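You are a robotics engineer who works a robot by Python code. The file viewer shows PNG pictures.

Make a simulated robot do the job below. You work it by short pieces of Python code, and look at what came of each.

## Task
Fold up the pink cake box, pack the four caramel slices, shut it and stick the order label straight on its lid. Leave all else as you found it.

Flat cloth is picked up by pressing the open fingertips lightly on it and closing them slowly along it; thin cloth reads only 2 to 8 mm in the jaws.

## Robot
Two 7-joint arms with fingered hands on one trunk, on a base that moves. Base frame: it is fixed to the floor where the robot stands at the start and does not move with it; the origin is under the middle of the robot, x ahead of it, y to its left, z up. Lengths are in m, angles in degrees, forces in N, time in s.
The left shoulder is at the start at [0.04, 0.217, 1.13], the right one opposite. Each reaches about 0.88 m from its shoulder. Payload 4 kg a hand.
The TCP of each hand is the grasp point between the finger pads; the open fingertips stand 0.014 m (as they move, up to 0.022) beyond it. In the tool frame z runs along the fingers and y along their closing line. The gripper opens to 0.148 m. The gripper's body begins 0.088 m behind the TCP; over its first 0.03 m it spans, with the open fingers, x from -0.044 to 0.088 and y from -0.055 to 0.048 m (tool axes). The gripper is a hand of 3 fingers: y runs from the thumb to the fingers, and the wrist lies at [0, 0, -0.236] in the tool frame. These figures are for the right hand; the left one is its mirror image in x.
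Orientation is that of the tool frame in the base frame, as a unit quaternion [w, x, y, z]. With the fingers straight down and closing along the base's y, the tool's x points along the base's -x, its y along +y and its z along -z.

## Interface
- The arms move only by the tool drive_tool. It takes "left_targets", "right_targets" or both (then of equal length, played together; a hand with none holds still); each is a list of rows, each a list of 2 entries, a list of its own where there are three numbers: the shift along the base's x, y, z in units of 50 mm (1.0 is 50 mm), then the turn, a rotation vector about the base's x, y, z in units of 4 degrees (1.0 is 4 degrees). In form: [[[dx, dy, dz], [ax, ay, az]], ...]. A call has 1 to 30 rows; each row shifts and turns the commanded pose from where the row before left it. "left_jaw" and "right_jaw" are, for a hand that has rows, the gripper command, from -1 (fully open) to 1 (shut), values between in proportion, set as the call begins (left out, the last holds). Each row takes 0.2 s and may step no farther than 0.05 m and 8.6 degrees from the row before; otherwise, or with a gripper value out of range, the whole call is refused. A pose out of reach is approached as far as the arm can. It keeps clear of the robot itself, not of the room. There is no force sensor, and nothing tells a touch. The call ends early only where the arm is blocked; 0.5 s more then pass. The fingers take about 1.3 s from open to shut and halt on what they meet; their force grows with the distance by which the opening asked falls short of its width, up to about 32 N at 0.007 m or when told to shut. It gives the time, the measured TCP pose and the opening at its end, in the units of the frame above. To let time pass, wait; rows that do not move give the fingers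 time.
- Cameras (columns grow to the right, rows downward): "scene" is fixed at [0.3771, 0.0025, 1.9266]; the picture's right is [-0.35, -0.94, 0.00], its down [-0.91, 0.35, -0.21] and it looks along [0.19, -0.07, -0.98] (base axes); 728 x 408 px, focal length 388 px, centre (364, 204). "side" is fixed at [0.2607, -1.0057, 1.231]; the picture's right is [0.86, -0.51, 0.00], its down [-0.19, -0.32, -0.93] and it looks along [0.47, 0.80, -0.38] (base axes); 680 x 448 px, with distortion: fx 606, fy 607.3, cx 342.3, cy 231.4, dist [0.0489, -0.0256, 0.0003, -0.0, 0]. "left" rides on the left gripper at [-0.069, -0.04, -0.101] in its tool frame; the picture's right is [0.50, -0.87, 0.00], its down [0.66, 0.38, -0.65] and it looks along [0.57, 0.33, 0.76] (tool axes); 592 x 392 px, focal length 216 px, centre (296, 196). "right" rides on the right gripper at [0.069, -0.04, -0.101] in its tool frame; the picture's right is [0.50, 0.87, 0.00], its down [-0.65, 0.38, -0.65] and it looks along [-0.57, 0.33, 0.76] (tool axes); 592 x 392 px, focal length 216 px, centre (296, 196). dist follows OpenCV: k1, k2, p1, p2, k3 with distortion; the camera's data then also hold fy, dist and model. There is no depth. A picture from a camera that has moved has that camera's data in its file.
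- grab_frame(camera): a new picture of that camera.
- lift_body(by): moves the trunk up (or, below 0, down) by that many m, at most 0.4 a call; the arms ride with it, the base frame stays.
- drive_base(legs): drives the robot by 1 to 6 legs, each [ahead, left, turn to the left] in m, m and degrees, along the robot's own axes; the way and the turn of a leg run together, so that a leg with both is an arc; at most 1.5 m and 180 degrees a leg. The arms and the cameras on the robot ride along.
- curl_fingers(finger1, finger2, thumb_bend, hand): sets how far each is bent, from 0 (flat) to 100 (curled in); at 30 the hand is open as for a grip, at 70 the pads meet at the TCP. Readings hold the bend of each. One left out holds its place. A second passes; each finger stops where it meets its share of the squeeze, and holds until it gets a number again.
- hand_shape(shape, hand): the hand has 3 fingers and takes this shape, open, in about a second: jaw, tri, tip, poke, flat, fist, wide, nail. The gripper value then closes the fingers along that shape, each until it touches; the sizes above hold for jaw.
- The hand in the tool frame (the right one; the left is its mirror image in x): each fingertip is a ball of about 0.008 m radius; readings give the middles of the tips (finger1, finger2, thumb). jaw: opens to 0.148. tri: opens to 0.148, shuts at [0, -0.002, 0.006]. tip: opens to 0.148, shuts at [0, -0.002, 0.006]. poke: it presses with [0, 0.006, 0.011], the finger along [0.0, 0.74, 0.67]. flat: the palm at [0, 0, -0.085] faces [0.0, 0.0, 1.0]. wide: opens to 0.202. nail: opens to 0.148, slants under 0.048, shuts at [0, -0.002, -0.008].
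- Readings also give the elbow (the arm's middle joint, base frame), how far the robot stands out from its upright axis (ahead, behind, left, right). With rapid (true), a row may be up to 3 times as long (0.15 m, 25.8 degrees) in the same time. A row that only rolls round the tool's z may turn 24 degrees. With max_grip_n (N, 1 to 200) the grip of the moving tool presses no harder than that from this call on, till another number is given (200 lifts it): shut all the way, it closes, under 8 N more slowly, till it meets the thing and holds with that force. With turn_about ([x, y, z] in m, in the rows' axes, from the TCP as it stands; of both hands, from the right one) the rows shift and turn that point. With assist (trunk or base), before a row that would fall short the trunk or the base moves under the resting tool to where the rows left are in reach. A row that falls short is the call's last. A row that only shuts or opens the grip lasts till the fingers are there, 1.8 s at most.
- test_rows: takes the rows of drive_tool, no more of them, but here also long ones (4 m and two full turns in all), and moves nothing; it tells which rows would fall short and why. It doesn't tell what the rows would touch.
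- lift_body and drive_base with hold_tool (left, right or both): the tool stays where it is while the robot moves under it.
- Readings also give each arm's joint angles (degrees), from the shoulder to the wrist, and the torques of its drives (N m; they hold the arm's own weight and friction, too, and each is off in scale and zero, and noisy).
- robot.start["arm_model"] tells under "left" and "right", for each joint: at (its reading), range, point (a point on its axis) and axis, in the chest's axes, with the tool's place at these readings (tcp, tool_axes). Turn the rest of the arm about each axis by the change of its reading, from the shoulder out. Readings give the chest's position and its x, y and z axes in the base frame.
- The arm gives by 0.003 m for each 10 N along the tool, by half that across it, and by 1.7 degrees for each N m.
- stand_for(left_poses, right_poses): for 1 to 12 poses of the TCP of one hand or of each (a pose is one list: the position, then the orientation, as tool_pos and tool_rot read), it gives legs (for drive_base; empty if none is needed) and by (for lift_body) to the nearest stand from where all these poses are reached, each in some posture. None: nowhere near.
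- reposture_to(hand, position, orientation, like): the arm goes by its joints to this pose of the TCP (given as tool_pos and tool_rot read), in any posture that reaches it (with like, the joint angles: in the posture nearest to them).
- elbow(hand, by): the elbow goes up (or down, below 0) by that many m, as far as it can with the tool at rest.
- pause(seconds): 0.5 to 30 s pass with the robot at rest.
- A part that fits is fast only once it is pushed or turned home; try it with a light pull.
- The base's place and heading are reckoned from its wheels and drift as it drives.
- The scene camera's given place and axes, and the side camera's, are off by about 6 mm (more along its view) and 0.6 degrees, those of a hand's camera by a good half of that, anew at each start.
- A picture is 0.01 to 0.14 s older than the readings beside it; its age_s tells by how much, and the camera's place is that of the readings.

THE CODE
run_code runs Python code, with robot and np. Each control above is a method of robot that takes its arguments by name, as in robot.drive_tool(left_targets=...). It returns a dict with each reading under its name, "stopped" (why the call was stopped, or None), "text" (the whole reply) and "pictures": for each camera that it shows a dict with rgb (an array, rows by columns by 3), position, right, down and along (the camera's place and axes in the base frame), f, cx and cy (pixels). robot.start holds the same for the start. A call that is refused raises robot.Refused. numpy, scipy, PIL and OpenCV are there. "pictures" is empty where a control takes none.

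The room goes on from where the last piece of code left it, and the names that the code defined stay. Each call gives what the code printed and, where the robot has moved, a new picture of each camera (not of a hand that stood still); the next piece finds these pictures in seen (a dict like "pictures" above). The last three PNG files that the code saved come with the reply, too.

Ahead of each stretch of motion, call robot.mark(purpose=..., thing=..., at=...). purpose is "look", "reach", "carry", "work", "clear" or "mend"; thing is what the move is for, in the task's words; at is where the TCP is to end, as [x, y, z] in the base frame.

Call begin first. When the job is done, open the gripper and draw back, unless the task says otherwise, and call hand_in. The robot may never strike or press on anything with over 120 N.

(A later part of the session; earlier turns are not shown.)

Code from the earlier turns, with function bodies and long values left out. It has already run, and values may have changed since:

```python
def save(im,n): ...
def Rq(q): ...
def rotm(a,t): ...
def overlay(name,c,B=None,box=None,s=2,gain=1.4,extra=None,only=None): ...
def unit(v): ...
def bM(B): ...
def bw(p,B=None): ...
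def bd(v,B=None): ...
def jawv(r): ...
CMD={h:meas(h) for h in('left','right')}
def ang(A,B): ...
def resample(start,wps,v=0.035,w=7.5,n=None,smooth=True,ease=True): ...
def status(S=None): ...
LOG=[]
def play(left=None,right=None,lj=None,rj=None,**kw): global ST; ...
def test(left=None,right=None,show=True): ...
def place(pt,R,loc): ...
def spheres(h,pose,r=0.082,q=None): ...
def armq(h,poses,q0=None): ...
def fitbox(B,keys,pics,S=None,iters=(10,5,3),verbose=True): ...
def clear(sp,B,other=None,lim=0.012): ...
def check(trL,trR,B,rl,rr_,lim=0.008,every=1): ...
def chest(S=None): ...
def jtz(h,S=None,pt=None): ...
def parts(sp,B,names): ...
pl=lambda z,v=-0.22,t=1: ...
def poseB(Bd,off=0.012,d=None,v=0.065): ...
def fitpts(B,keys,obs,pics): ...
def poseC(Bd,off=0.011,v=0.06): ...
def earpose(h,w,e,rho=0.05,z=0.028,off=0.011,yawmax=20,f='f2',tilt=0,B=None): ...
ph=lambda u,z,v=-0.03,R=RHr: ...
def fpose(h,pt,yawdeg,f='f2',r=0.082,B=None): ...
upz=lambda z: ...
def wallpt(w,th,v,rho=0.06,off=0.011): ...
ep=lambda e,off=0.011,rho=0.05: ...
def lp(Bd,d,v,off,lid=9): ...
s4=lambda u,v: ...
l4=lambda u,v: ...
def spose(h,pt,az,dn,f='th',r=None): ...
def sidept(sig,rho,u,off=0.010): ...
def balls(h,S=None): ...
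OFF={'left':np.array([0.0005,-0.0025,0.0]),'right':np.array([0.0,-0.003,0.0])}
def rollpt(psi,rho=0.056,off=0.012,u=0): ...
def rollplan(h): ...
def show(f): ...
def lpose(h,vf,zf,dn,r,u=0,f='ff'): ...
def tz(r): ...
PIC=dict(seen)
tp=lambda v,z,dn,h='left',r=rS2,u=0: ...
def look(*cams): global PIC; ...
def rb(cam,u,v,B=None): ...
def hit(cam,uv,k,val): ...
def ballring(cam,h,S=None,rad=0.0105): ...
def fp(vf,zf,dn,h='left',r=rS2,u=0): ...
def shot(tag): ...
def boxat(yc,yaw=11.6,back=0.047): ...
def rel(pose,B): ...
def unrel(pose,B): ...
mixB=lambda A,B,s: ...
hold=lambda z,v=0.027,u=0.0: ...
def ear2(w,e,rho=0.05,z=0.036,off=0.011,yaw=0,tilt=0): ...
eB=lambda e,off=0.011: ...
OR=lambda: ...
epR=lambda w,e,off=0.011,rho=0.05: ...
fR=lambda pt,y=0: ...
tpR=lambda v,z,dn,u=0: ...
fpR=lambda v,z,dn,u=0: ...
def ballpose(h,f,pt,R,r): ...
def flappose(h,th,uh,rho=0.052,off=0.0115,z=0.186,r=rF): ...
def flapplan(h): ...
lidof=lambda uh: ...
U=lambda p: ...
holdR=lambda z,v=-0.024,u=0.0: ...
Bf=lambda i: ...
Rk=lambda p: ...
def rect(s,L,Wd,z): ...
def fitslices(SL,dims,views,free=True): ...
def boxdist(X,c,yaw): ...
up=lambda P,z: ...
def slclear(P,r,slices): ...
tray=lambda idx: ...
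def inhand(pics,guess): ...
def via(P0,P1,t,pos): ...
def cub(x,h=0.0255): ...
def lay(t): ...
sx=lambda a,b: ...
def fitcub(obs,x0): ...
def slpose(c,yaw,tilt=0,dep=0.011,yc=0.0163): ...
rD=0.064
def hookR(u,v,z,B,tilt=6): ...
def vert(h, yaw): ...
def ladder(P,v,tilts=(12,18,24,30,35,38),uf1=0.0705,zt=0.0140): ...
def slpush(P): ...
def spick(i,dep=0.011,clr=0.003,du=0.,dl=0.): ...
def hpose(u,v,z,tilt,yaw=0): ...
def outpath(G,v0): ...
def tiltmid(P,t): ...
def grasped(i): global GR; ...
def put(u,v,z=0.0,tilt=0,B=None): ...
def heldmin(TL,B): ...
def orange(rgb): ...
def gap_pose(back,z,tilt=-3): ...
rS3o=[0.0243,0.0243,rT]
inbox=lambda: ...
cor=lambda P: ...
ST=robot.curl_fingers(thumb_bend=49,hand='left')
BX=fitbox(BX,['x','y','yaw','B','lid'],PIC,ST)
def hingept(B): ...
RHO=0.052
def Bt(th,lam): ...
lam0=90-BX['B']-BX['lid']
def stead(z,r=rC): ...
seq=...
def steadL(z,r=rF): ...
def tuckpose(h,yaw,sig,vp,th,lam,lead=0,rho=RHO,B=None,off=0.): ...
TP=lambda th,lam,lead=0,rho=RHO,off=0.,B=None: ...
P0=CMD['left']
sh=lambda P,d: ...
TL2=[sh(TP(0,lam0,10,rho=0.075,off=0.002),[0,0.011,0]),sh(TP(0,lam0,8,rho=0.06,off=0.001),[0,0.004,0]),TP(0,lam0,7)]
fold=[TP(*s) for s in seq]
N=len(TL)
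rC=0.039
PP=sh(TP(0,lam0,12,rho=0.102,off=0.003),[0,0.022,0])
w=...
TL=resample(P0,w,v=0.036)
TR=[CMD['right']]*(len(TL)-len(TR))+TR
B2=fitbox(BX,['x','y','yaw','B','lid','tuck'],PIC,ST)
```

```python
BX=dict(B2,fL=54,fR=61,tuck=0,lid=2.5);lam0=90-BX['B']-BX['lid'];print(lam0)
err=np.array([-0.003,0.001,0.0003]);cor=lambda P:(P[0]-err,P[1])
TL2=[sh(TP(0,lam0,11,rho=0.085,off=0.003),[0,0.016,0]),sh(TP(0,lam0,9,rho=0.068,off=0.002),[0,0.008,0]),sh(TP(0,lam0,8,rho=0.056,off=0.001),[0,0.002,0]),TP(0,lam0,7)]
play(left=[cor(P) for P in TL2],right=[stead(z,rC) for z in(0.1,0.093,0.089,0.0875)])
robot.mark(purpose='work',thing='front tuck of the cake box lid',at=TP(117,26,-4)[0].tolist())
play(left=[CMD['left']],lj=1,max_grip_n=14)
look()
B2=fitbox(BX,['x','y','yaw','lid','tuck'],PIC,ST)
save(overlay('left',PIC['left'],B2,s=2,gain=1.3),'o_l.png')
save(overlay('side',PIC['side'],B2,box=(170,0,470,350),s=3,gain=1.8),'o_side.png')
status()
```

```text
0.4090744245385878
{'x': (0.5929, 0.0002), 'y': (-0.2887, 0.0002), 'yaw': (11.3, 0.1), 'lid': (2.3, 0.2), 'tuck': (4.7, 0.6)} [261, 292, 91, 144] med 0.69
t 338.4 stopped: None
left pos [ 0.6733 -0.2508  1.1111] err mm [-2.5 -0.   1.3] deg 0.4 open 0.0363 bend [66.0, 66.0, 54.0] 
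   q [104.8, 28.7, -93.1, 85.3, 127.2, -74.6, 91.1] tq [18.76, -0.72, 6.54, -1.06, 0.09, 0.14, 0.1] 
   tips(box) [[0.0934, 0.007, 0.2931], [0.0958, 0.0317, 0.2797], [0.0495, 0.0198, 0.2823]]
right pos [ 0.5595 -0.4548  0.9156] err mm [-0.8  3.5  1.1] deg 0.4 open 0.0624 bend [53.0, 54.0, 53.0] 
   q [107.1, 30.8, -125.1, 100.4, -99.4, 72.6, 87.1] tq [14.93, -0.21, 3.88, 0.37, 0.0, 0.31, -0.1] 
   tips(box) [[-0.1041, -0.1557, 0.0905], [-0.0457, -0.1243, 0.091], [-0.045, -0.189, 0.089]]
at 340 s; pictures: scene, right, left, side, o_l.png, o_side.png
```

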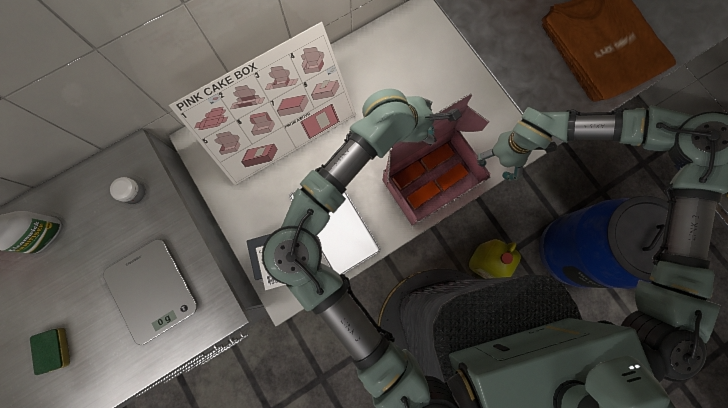

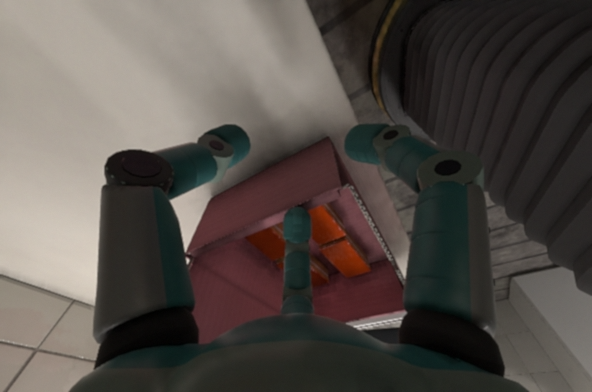

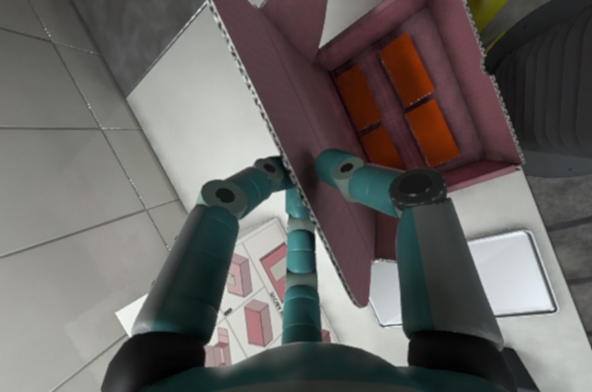

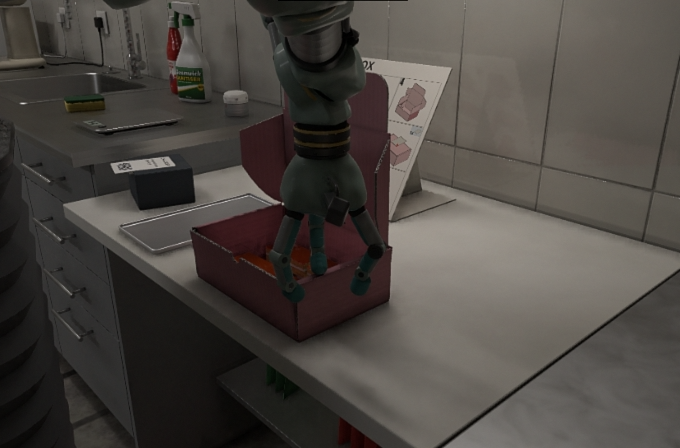

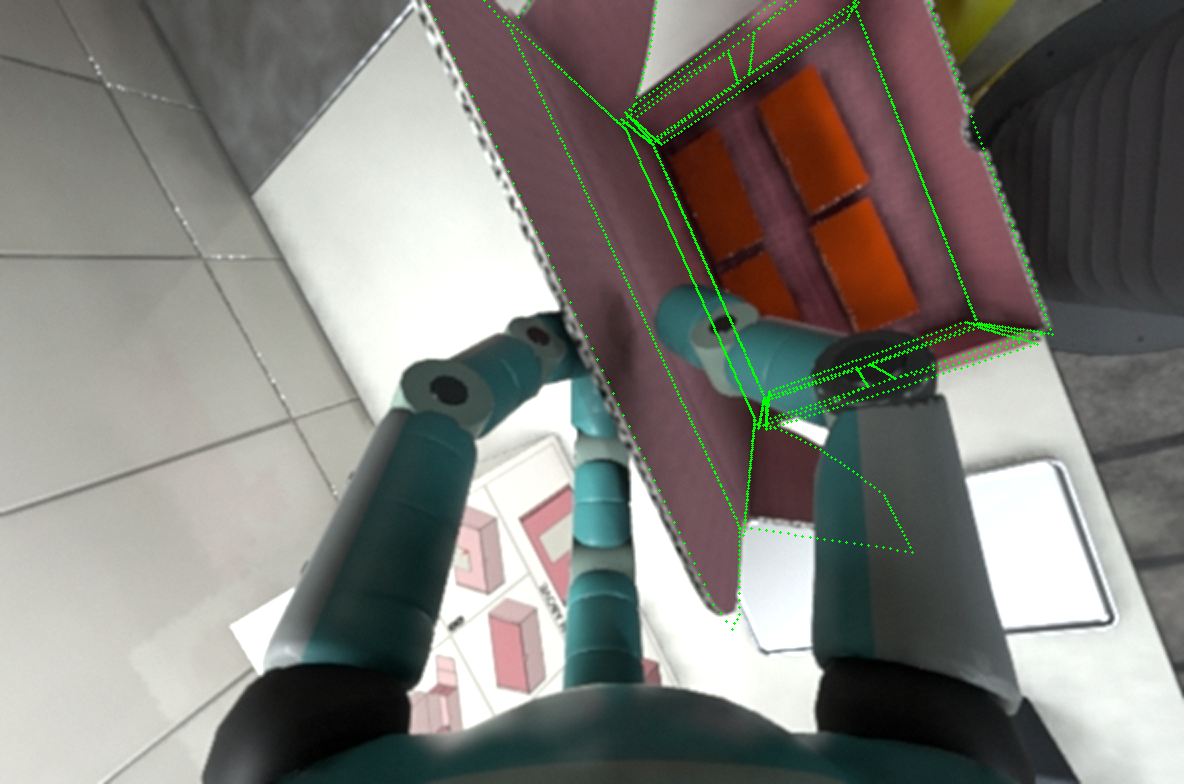

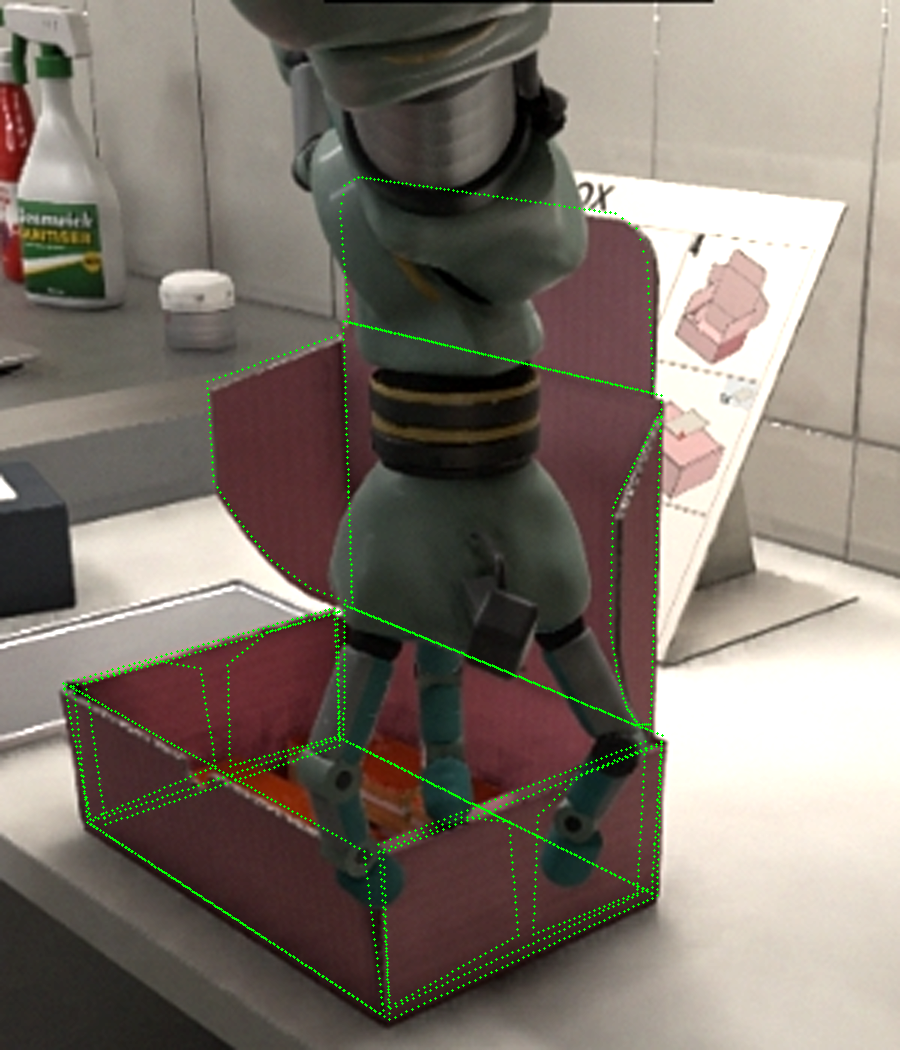

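```python
def look(*cams):
    global PIC,ST
    PIC={}
    for c in (cams or ('scene','side','left','right')):
        r=robot.grab_frame(camera=c);PIC[c]=r['pictures'][c]
        if 'left_tool_pos' in r and 'left_joint angles' in r: ST={**ST,**{k:v for k,v in r.items() if k!='pictures'}}
look()
B2=fitbox(BX,['lid','tuck'],PIC,ST)
save(overlay('left',PIC['left'],B2,s=2,gain=1.3),'o_l.png')
status()
```

```text
{'lid': (3.2, 0.1), 'tuck': (2.4, 0.5)} [266, 294, 91, 146] med 0.85
t 338.4 stopped: None
left pos [ 0.6733 -0.2508  1.1111] err mm [-2.5 -0.   1.3] deg 0.4 open 0.0363 bend [66.0, 66.0, 54.0] 
   q [104.8, 28.7, -93.1, 85.3, 127.2, -74.6, 91.1] tq [18.76, -0.72, 6.54, -1.06, 0.09, 0.14, 0.1] 
   tips(box) [[0.0934, 0.007, 0.2931], [0.0958, 0.0317, 0.2797], [0.0495, 0.0198, 0.2823]]
right pos [ 0.5595 -0.4548  0.9156] err mm [-0.8  3.5  1.1] deg 0.4 open 0.0624 bend [53.0, 54.0, 53.0] 
   q [107.1, 30.8, -125.1, 100.4, -99.4, 72.6, 87.1] tq [14.93, -0.21, 3.88, 0.37, 0.0, 0.31, -0.1] 
   tips(box) [[-0.1041, -0.1557, 0.0905], [-0.0457, -0.1243, 0.091], [-0.045, -0.189, 0.089]]
at 340 s; pictures: o_l.png
```

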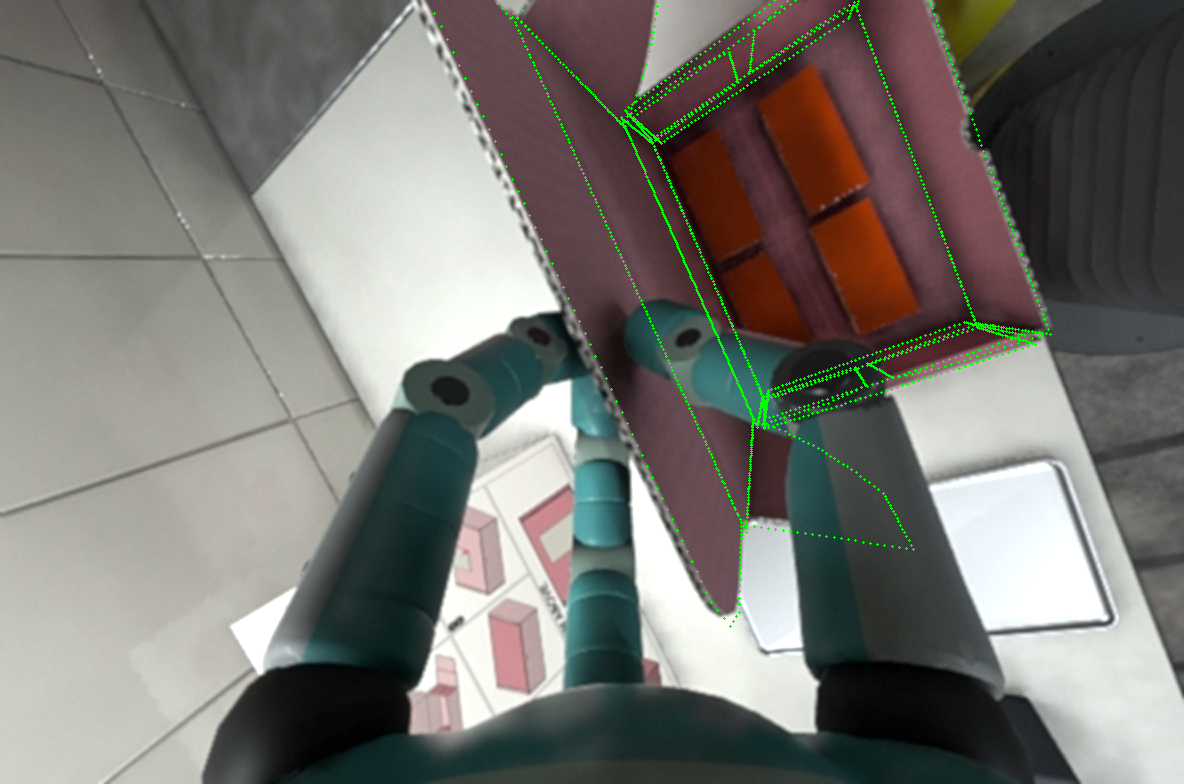

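```python
ST=robot.pause(seconds=1)
look('left')
save(overlay('left',PIC['left'],None,box=(180,80,460,320),s=3,gain=1.4),'o_l.png')
print(ST['clock'],ST['left_bend'],ST['left_fingertips'],ST['left_opening'])
```

```text
340.7 [71.0, 71.0, 67.0] [[-0.0048, 0.0018, 0.0063], [0.0059, 0.0, 0.006], [-0.0003, -0.0124, 0.0051]] 0.0031
at 341 s; pictures: scene, left, side, o_l.png
```

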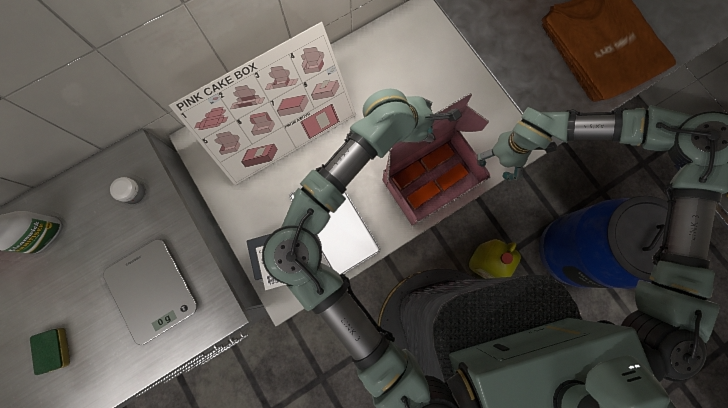

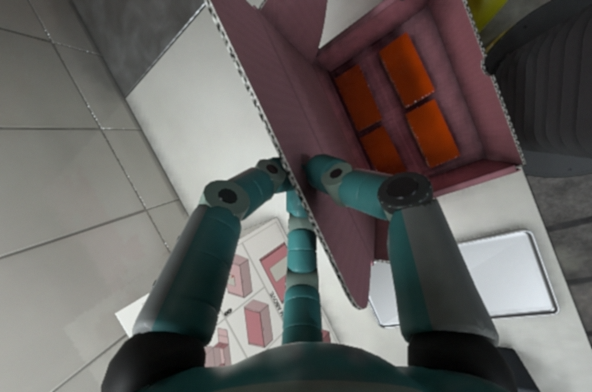

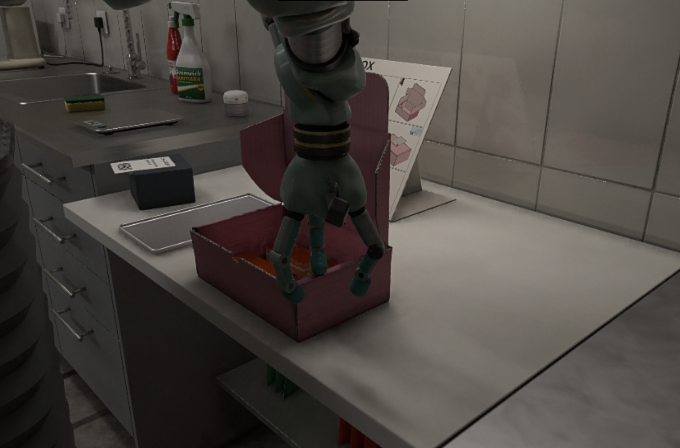

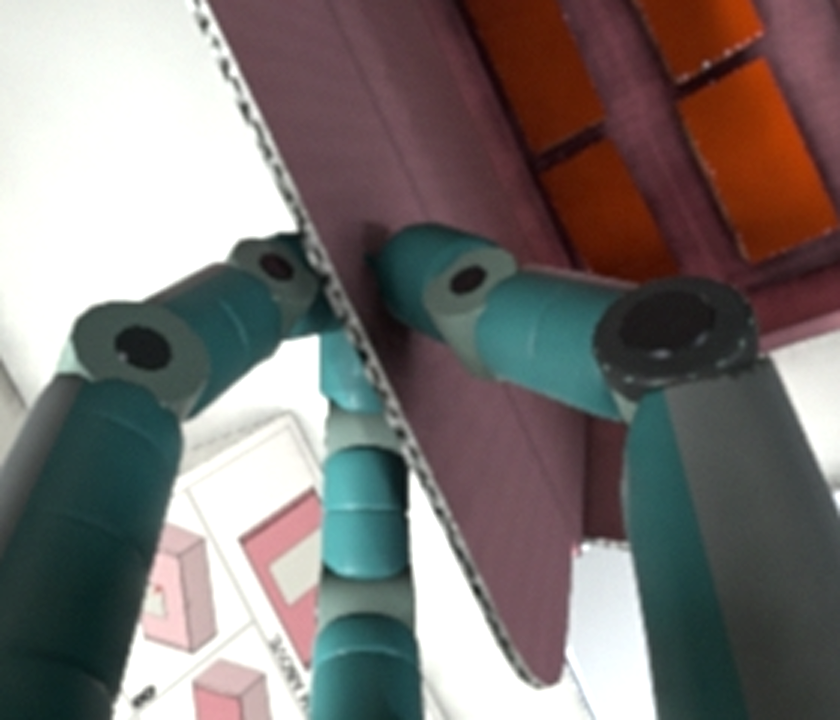

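```python
def TP(th,lam,lead=0,rho=RHO,B=None):
    P=tuckpose('left',0,31,0.02,th,lam,lead,rho,B,0.);return (P[0]+P[1]@np.array([0,0.0035,0]),P[1])
seq=[(7,-0.5,8),(16,1.5,8),(26,4.5,6),(36,7.5,5),(46,10,4),(56,12.5,3),(66,15,2),(76,17,1),(86,19.3,0),(96,21.5,-1),(105,23.5,-2),(112,25,-3),(116,26,-4)]
fold=[cor(TP(*s)) for s in seq]
play(left=fold[:6])
look()
B2=fitbox(Bt(56,12.5),['x','y','yaw','lid','tuck'],PIC,ST);print(Bt(56,12.5)['lid'])
save(overlay('left',PIC['left'],B2,s=2,gain=1.3),'o_l.png')
save(overlay('side',PIC['side'],B2,box=(170,0,470,350),s=3,gain=1.8),'o_side.png')
status()
```

```text
Traceback (most recent call last):
  File "code219", line 5, in <module>
    play(left=fold[:6])
    ~~~~^^^^^^^^^^^^^^^
  File "code11", line 53, in play
    ST=robot.drive_tool(**a);LOG.append({k:v for k,v in ST.items() if k!='pictures'})
Refused: row 1 steps farther than a row can; nothing moved
at 341 s; pictures: scene, side
```

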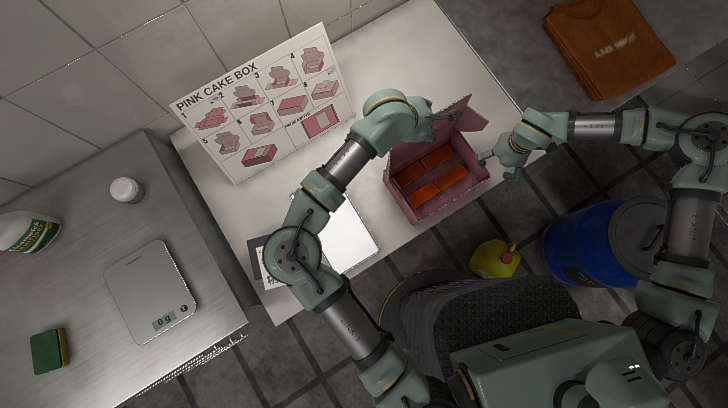

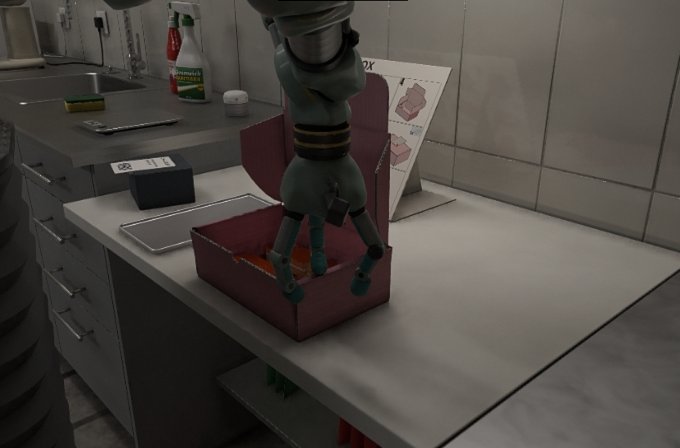

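```python
seq[0]=(6,-0.3,7.5);seq[1]=(15.5,1.5,8)
fold=[cor(TP(*s)) for s in seq];print([round(ang(a[1],b[1]),1) for a,b in zip([CMD['left']]+fold,fold)])
play(left=fold[:6])
look()
B2=fitbox(Bt(56,12.5),['x','y','yaw','lid','tuck'],PIC,ST);print(Bt(56,12.5)['lid'])
save(overlay('left',PIC['left'],B2,s=2,gain=1.3),'o_l.png')
save(overlay('side',PIC['side'],B2,box=(170,0,470,350),s=3,gain=1.8),'o_side.png')
status()
```

```text
[np.float64(7.2), np.float64(8.2), np.float64(5.5), np.float64(6.0), np.float64(6.5), np.float64(6.5), np.float64(6.5), np.float64(7.0), np.float64(6.7), np.float64(6.8), np.float64(6.0), np.float64(4.5), np.float64(2.0)]
{'x': (0.5929, 0.0002), 'y': (-0.2887, 0.0002), 'yaw': (11.3, 0.1), 'lid': (-4.6, 0.2), 'tuck': (31.7, 0.8)} [170, 293, 23, 148] med 0.62
-9.590925575461412
t 342.5 stopped: None
left pos [ 0.6677 -0.2508  1.104 ] err mm [-2.4  1.1 10.2] deg 0.9 open 0.0027 bend [70.0, 71.0, 67.0] 
   q [103.2, 32.5, -99.1, 117.4, 65.9, -72.2, 123.5] tq [10.01, -0.84, 0.64, -0.13, 1.16, -0.62, -0.12] 
   tips(box) [[0.0851, 0.0155, 0.2848], [0.0878, 0.0244, 0.2816], [0.0765, 0.0213, 0.2744]]
right pos [ 0.5589 -0.4563  0.9155] err mm [-1.4  2.   1. ] deg 0.6 open 0.0625 bend [53.0, 53.0, 53.0] 
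   q [107.0, 30.7, -125.1, 100.1, -99.3, 72.7, 86.8] tq [14.85, -0.14, 4.03, 0.38, 0.02, 0.31, -0.09] 
   tips(box) [[-0.1049, -0.1571, 0.0902], [-0.0451, -0.1234, 0.0896], [-0.0459, -0.1904, 0.089]]
at 342 s; pictures: scene, left, side, o_l.png, o_side.png
```

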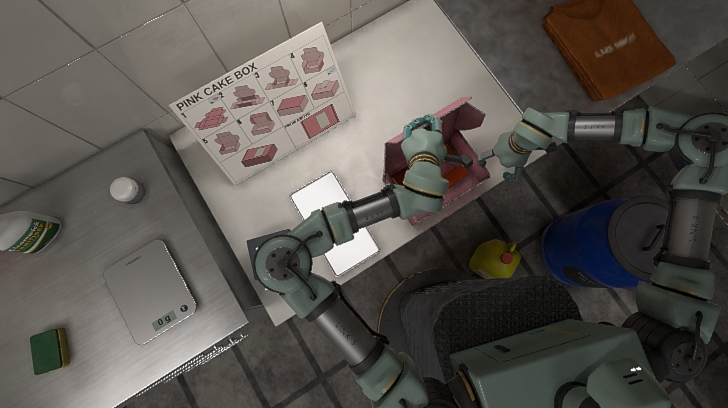

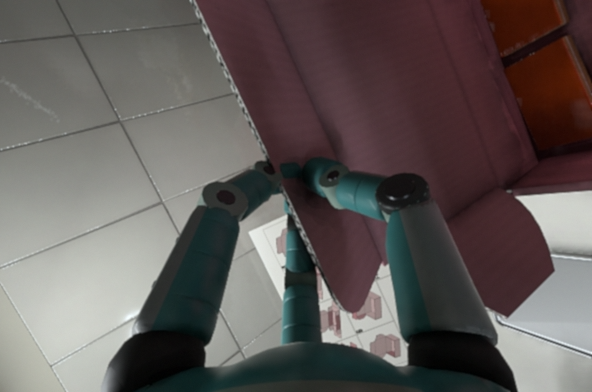

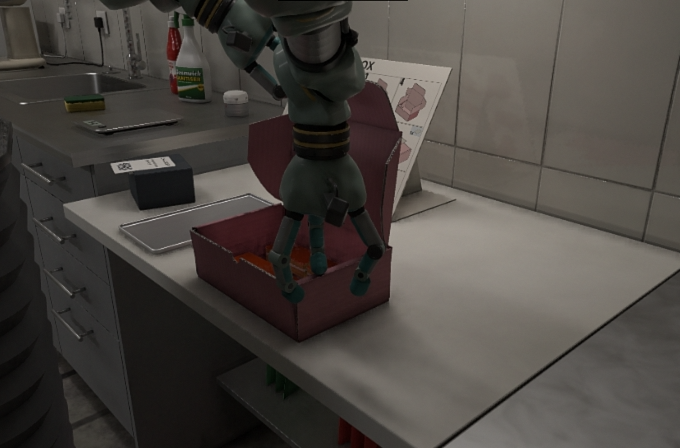

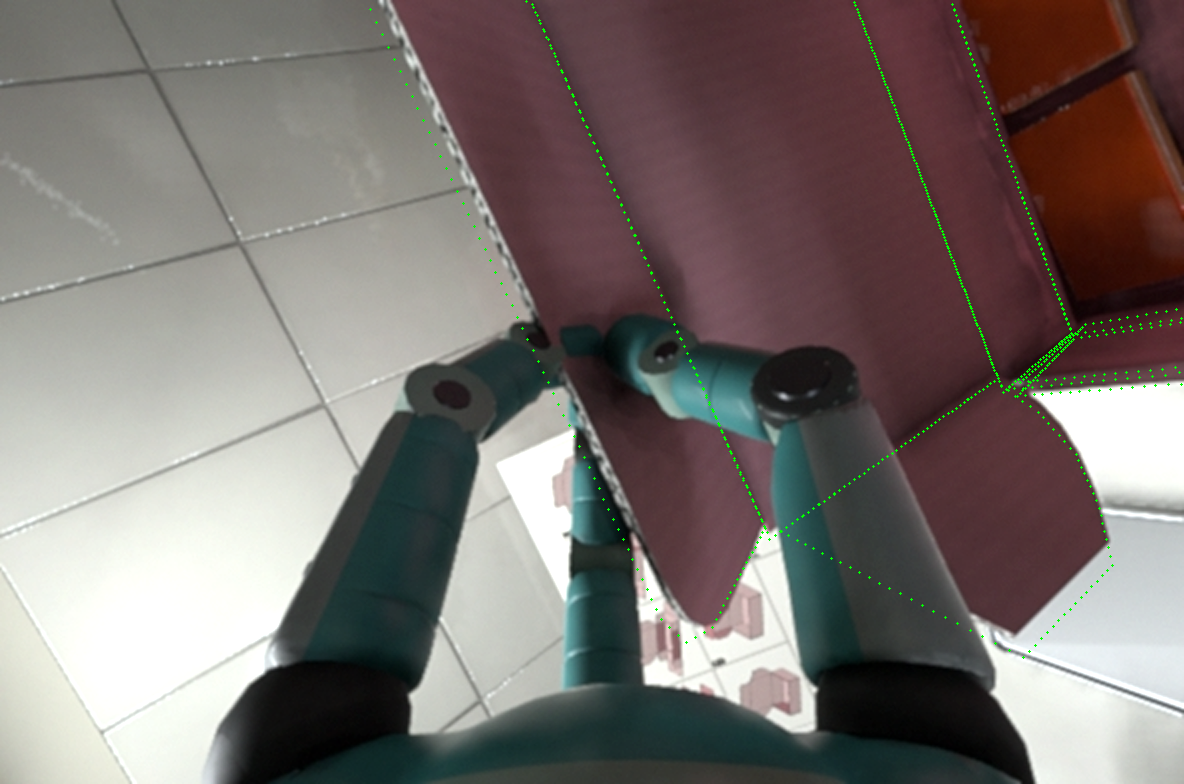

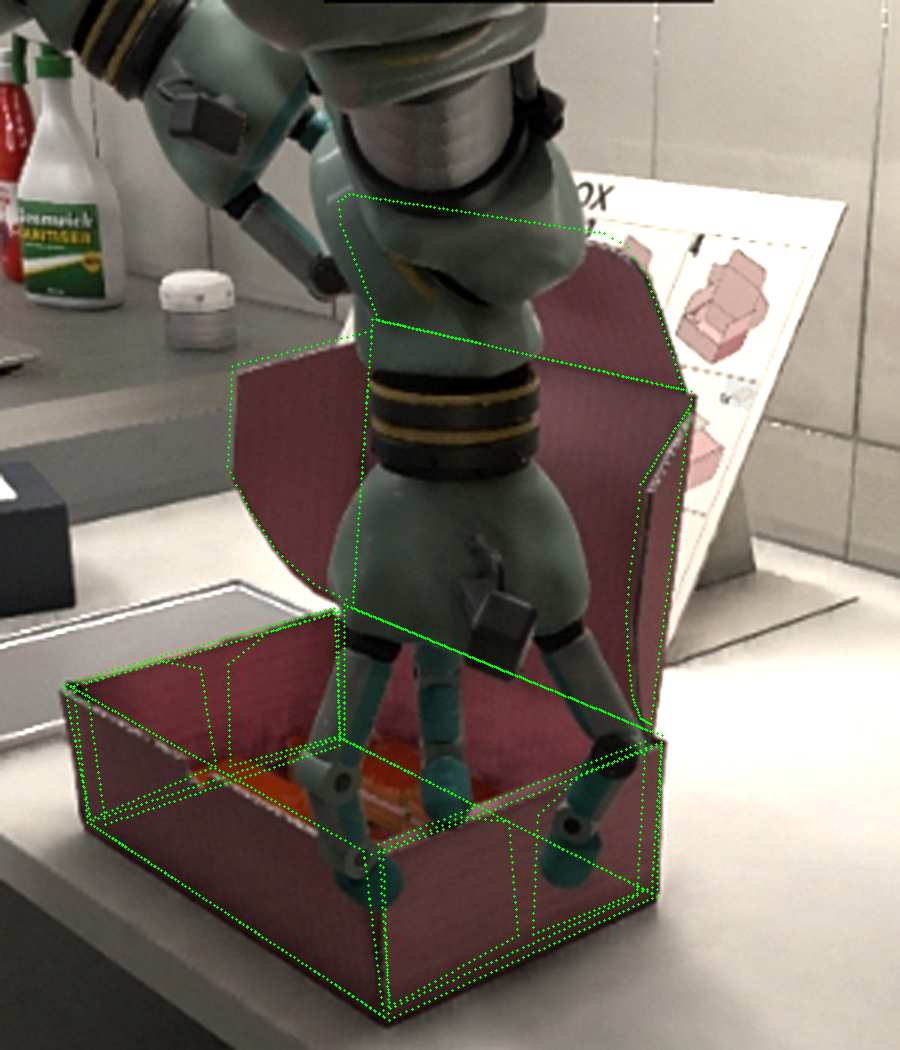

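```python
print(len(LOG))
def frames(h,q):
    am=robot.start['arm_model'][h];R=np.eye(3);t=np.zeros(3);ax=[];pt=[];Rs=[]
    for a,p,q0,qi in zip(am['axis'],am['point'],am['at'],q):
        a=unit(np.array(a,float));p=np.array(p,float);ax.append(R@a);pt.append(R@p+t)
        Ri=rotm(a,np.radians(qi-q0));t=t+R@(p-Ri@p);R=R@Ri;Rs.append(R)
    return np.array(ax),np.array(pt),Rs,R@np.array(am['tcp'])+t
def regs(h,q):
    ax,pt,Rs,tcp=frames(h,q);g=np.array([0,0,9.81]);Y=np.zeros((7,21))
    for j in range(7):
        for i in range(j,7): Y[j,3*i:3*i+3]=np.cross(g,ax[j])@Rs[i]
    return Y
GM={}
for h in('left','right'):
    D=[L for L in LOG if h+'_joint torques' in L];Y=np.array([regs(h,L[h+'_joint angles']) for L in D]);T_=np.array([L[h+'_joint torques'] for L in D]);co=[];sd=[]
    for j in range(7):
        A=np.c_[Y[:,j,3*j:],np.ones(len(D))];w=np.ones(len(D))
        for it in range(30):
            x=np.linalg.solve((A*w[:,None]).T@A+np.eye(A.shape[1])*0.05,(A*w[:,None]).T@T_[:,j]);r=T_[:,j]-A@x;s=1.48*np.median(abs(r));w=1/(1+(r/(1.5*s))**2)
        co.append(x);sd.append(s)
    GM[h]=(co,np.array(sd));print(h,np.round(sd,2))
def force(h,S=None,pt=None,mom=False):
    "force that the hand exerts on things, box axes"
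    S=S or ST;q=S[h+'_joint angles'];Y=regs(h,q);co,sd=GM[h]
    r=np.array(S[h+'_joint torques'])-[np.r_[Y[j,3*j:],1]@co[j] for j in range(7)]
    ax,p,Rs,tcp=frames(h,q);c0,Rc=chest()
    if pt is not None: tcp=Rc.T@(pt-c0)
    J=np.cross(ax,tcp-p)
    if mom: J=np.c_[J,ax]
    x=np.linalg.lstsq(J/sd[:,None],r/sd,rcond=None)[0];cov=np.linalg.inv((J/sd[:,None]).T@(J/sd[:,None]))
    Bm=bM(BX)[0].T@Rc
    return (np.concatenate([Bm@x[i:i+3] for i in range(0,len(x),3)]).round(2),np.sqrt(np.diag(cov)).round(2))
print(force('left'),force('left',mom=True));print('right',force('right',pt=balls('right')[1]))
for L in LOG:
    if L['clock'] in(233.5,230.9): print(L['clock'],force('right',L,pt=balls('right',L)[1]))
    if L['clock'] in(245.4,242.9,336.3): print(L['clock'],force('left',L,pt=balls('left',L)[1]))
```

```text
112
left [1.46 0.68 1.75 0.65 0.14 0.17 0.06]
right [0.55 0.52 0.41 0.57 0.17 0.42 0.07]
(array([  2.83,   0.33, -12.17]), array([2.33, 1.31, 1.84])) (array([  0.49,   0.12, -15.65,  -0.26,  -0.93,   0.37]), array([2.66, 2.03, 3.25, 0.43, 0.67, 0.42]))
right (array([-0.34,  1.11, -3.4 ]), array([0.89, 0.97, 1.23]))
230.9 (array([-1.55, -1.42,  0.58]), array([1.12, 0.88, 1.03]))
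233.5 (array([-0.44,  1.56, -1.2 ]), array([0.91, 1.03, 1.17]))
242.9 (array([-1.48,  0.69,  2.56]), array([1.14, 0.64, 2.81]))
245.4 (array([ 0.3 , -2.  ,  0.18]), array([1.09, 0.71, 3.09]))
336.3 (array([ 0.75, -1.38, -1.08]), array([1.15, 0.95, 2.03]))
at 342 s; pictures: none, as the robot has not moved
```

```python
play(left=[cor(TP(*s)) for s in((66,15,0),(76,17,-1),(86,19.3,-1))])
look()
B2=fitbox(Bt(75,17),['x','y','yaw','lid','tuck'],PIC,ST);print(Bt(86,19.3)['lid'])
save(overlay('left',PIC['left'],B2,s=2,gain=1.5),'o_l.png')
save(overlay('side',PIC['side'],B2,box=(170,0,470,350),s=3,gain=1.8),'o_side.png')
status();print(force('left'))
```

```text
{'x': (0.5939, 0.0002), 'y': (-0.2881, 0.0002), 'yaw': (10.7, 0.1), 'lid': (-14.1, 0.2), 'tuck': (78.3, 0.2)} [238, 289, 32, 154] med 0.68
-16.390925575461413
t 343.6 stopped: None
left pos [ 0.6698 -0.2508  1.077 ] err mm [-3.3  0.5  6. ] deg 0.7 open 0.0023 bend [70.0, 71.0, 67.0] 
   q [93.0, 31.3, -101.7, 124.0, 39.7, -86.2, 132.6] tq [12.47, -0.42, 3.48, -0.22, 0.56, -0.04, -0.04] 
   tips(box) [[0.0863, 0.0165, 0.2587], [0.0902, 0.024, 0.2571], [0.0819, 0.0209, 0.2466]]
right pos [ 0.5593 -0.4558  0.9156] err mm [-1.   2.5  1.1] deg 0.6 open 0.0621 bend [53.0, 53.0, 53.0] 
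   q [107.0, 30.7, -125.1, 100.2, -99.3, 72.7, 86.9] tq [14.68, -0.28, 3.81, 0.44, 0.0, 0.38, -0.01] 
   tips(box) [[-0.1044, -0.1567, 0.0903], [-0.0448, -0.1247, 0.0898], [-0.0454, -0.1899, 0.0891]]
(array([ 2.65, -1.09, -6.94]), array([2.41, 1.25, 1.07]))
at 344 s; pictures: scene, left, side, o_l.png, o_side.png
```

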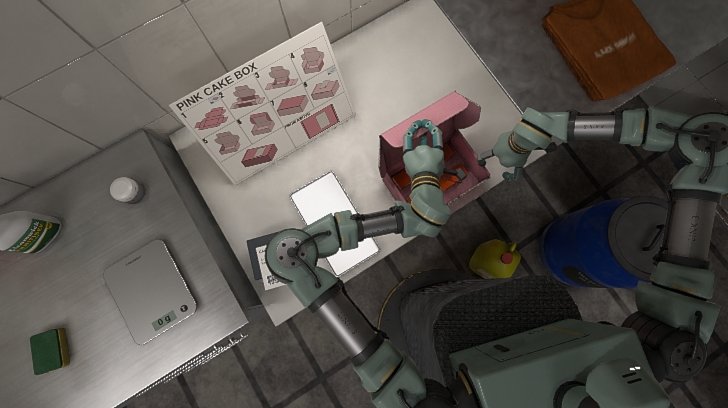

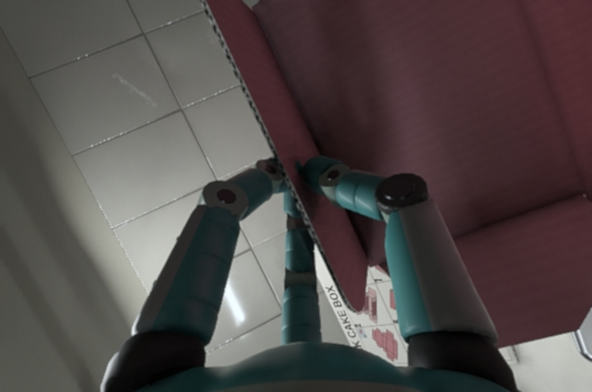

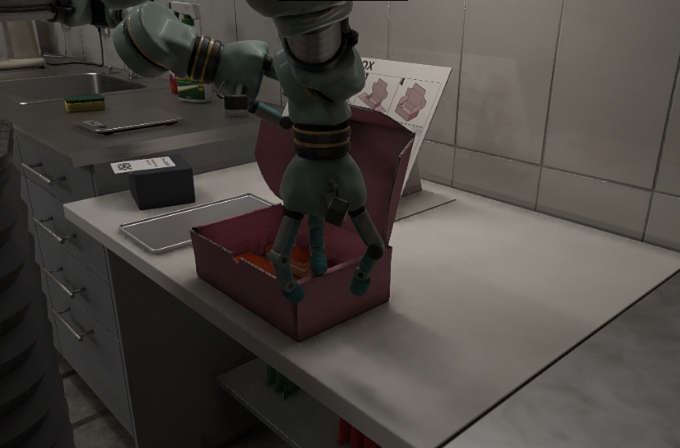

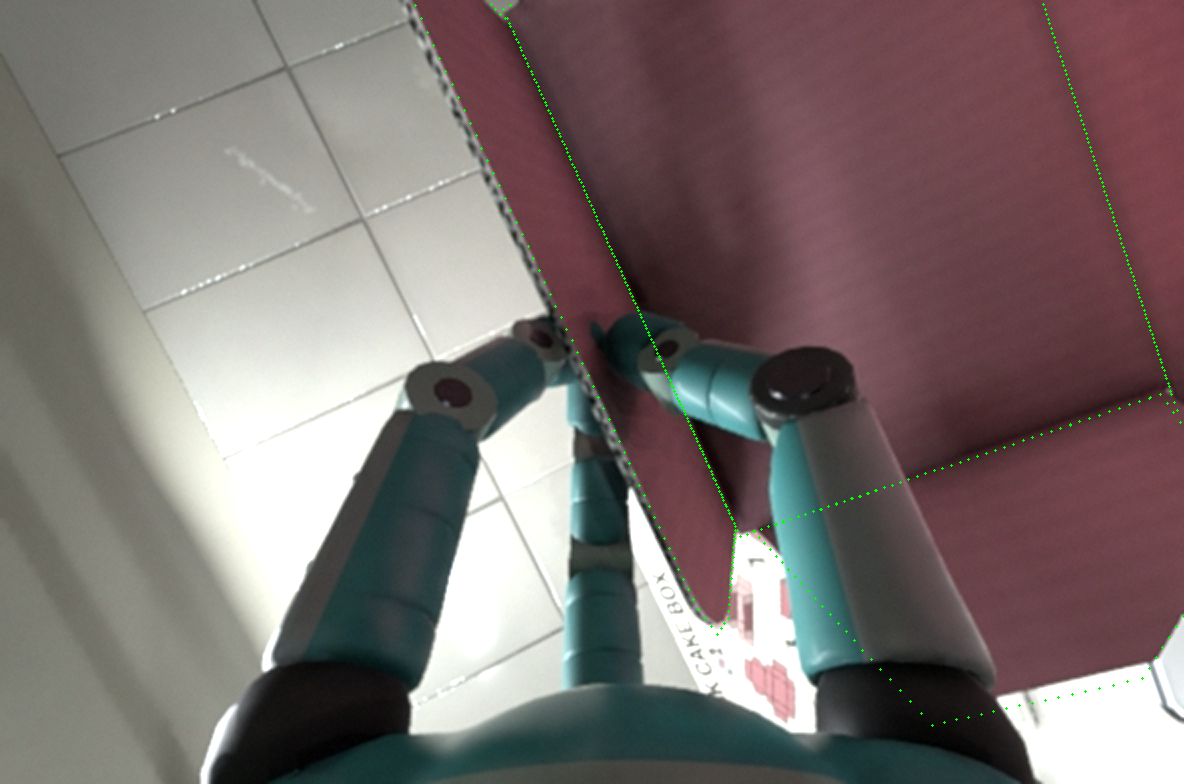

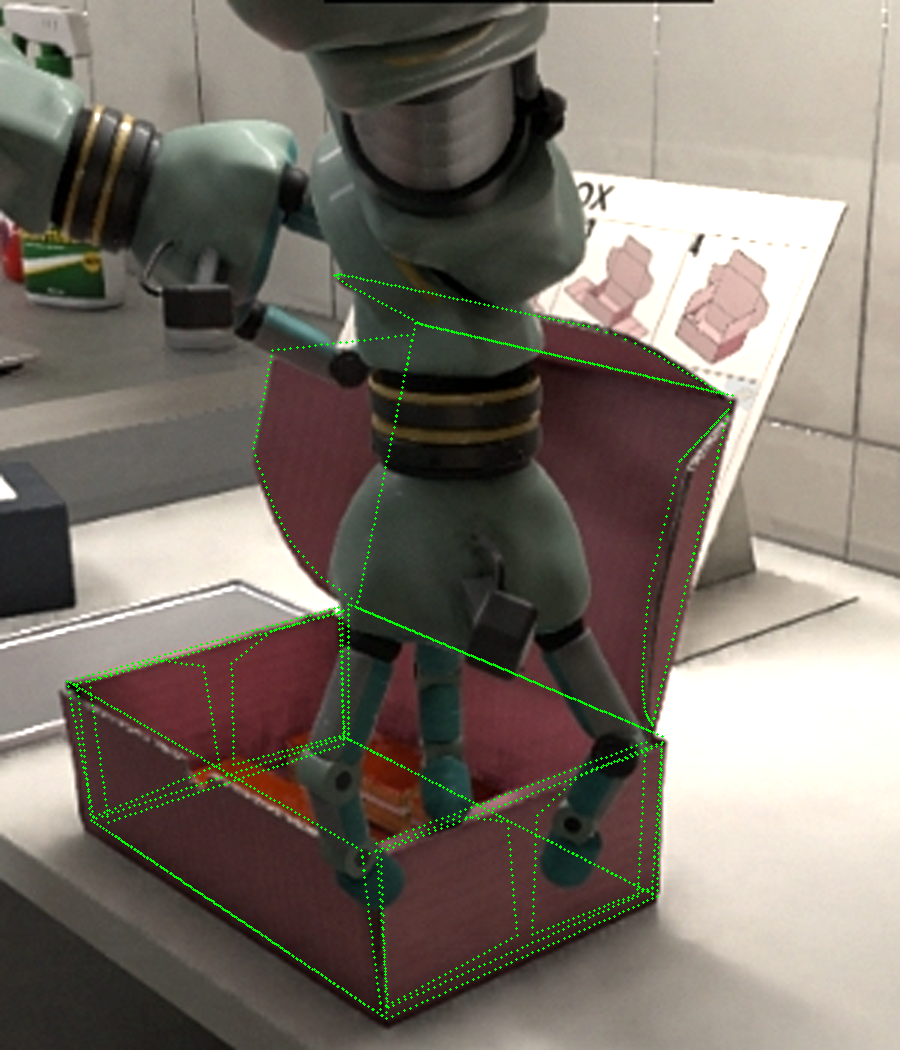

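```python
play(left=[cor(TP(*s)) for s in((96,21.5,-2),(105,23.5,-3),(112,25,-4),(116,26,-4))])
look()
B2=fitbox(Bt(110,24),['lid','tuck'],PIC,ST);print(Bt(116,26)['lid'])
save(overlay('left',PIC['left'],B2,s=2,gain=1.5),'o_l.png')
save(overlay('side',PIC['side'],B2,box=(170,0,470,350),s=3,gain=1.8),'o_side.png')
status();print(force('left'))
```

```text
{'lid': (-21.7, 0.2), 'tuck': (111.4, 0.1)} [258, 292, 32, 150] med 0.81
-23.090925575461412
t 344.9 stopped: None
left pos [ 0.679  -0.2489  1.0479] err mm [-3.8  0.5  6. ] deg 0.4 open 0.0021 bend [71.0, 71.0, 68.0] 
   q [82.0, 29.2, -108.2, 120.0, 10.6, -94.2, 135.5] tq [13.7, -0.17, 4.44, 1.17, 0.32, -0.09, 0.03] 
   tips(box) [[0.0949, 0.0166, 0.2309], [0.0991, 0.0241, 0.2306], [0.0956, 0.0208, 0.2177]]
right pos [ 0.5594 -0.4561  0.9157] err mm [-0.9  2.2  1.2] deg 0.6 open 0.0623 bend [53.0, 53.0, 53.0] 
   q [107.0, 30.7, -125.1, 100.2, -99.3, 72.6, 86.9] tq [14.31, -0.22, 3.63, 0.3, 0.12, 0.36, -0.05] 
   tips(box) [[-0.1044, -0.157, 0.0904], [-0.0448, -0.1246, 0.0901], [-0.0453, -0.1903, 0.0892]]
(array([ 0.66,  0.44, -4.55]), array([2.54, 1.21, 0.56]))
at 345 s; pictures: scene, left, side, o_l.png, o_side.png
```

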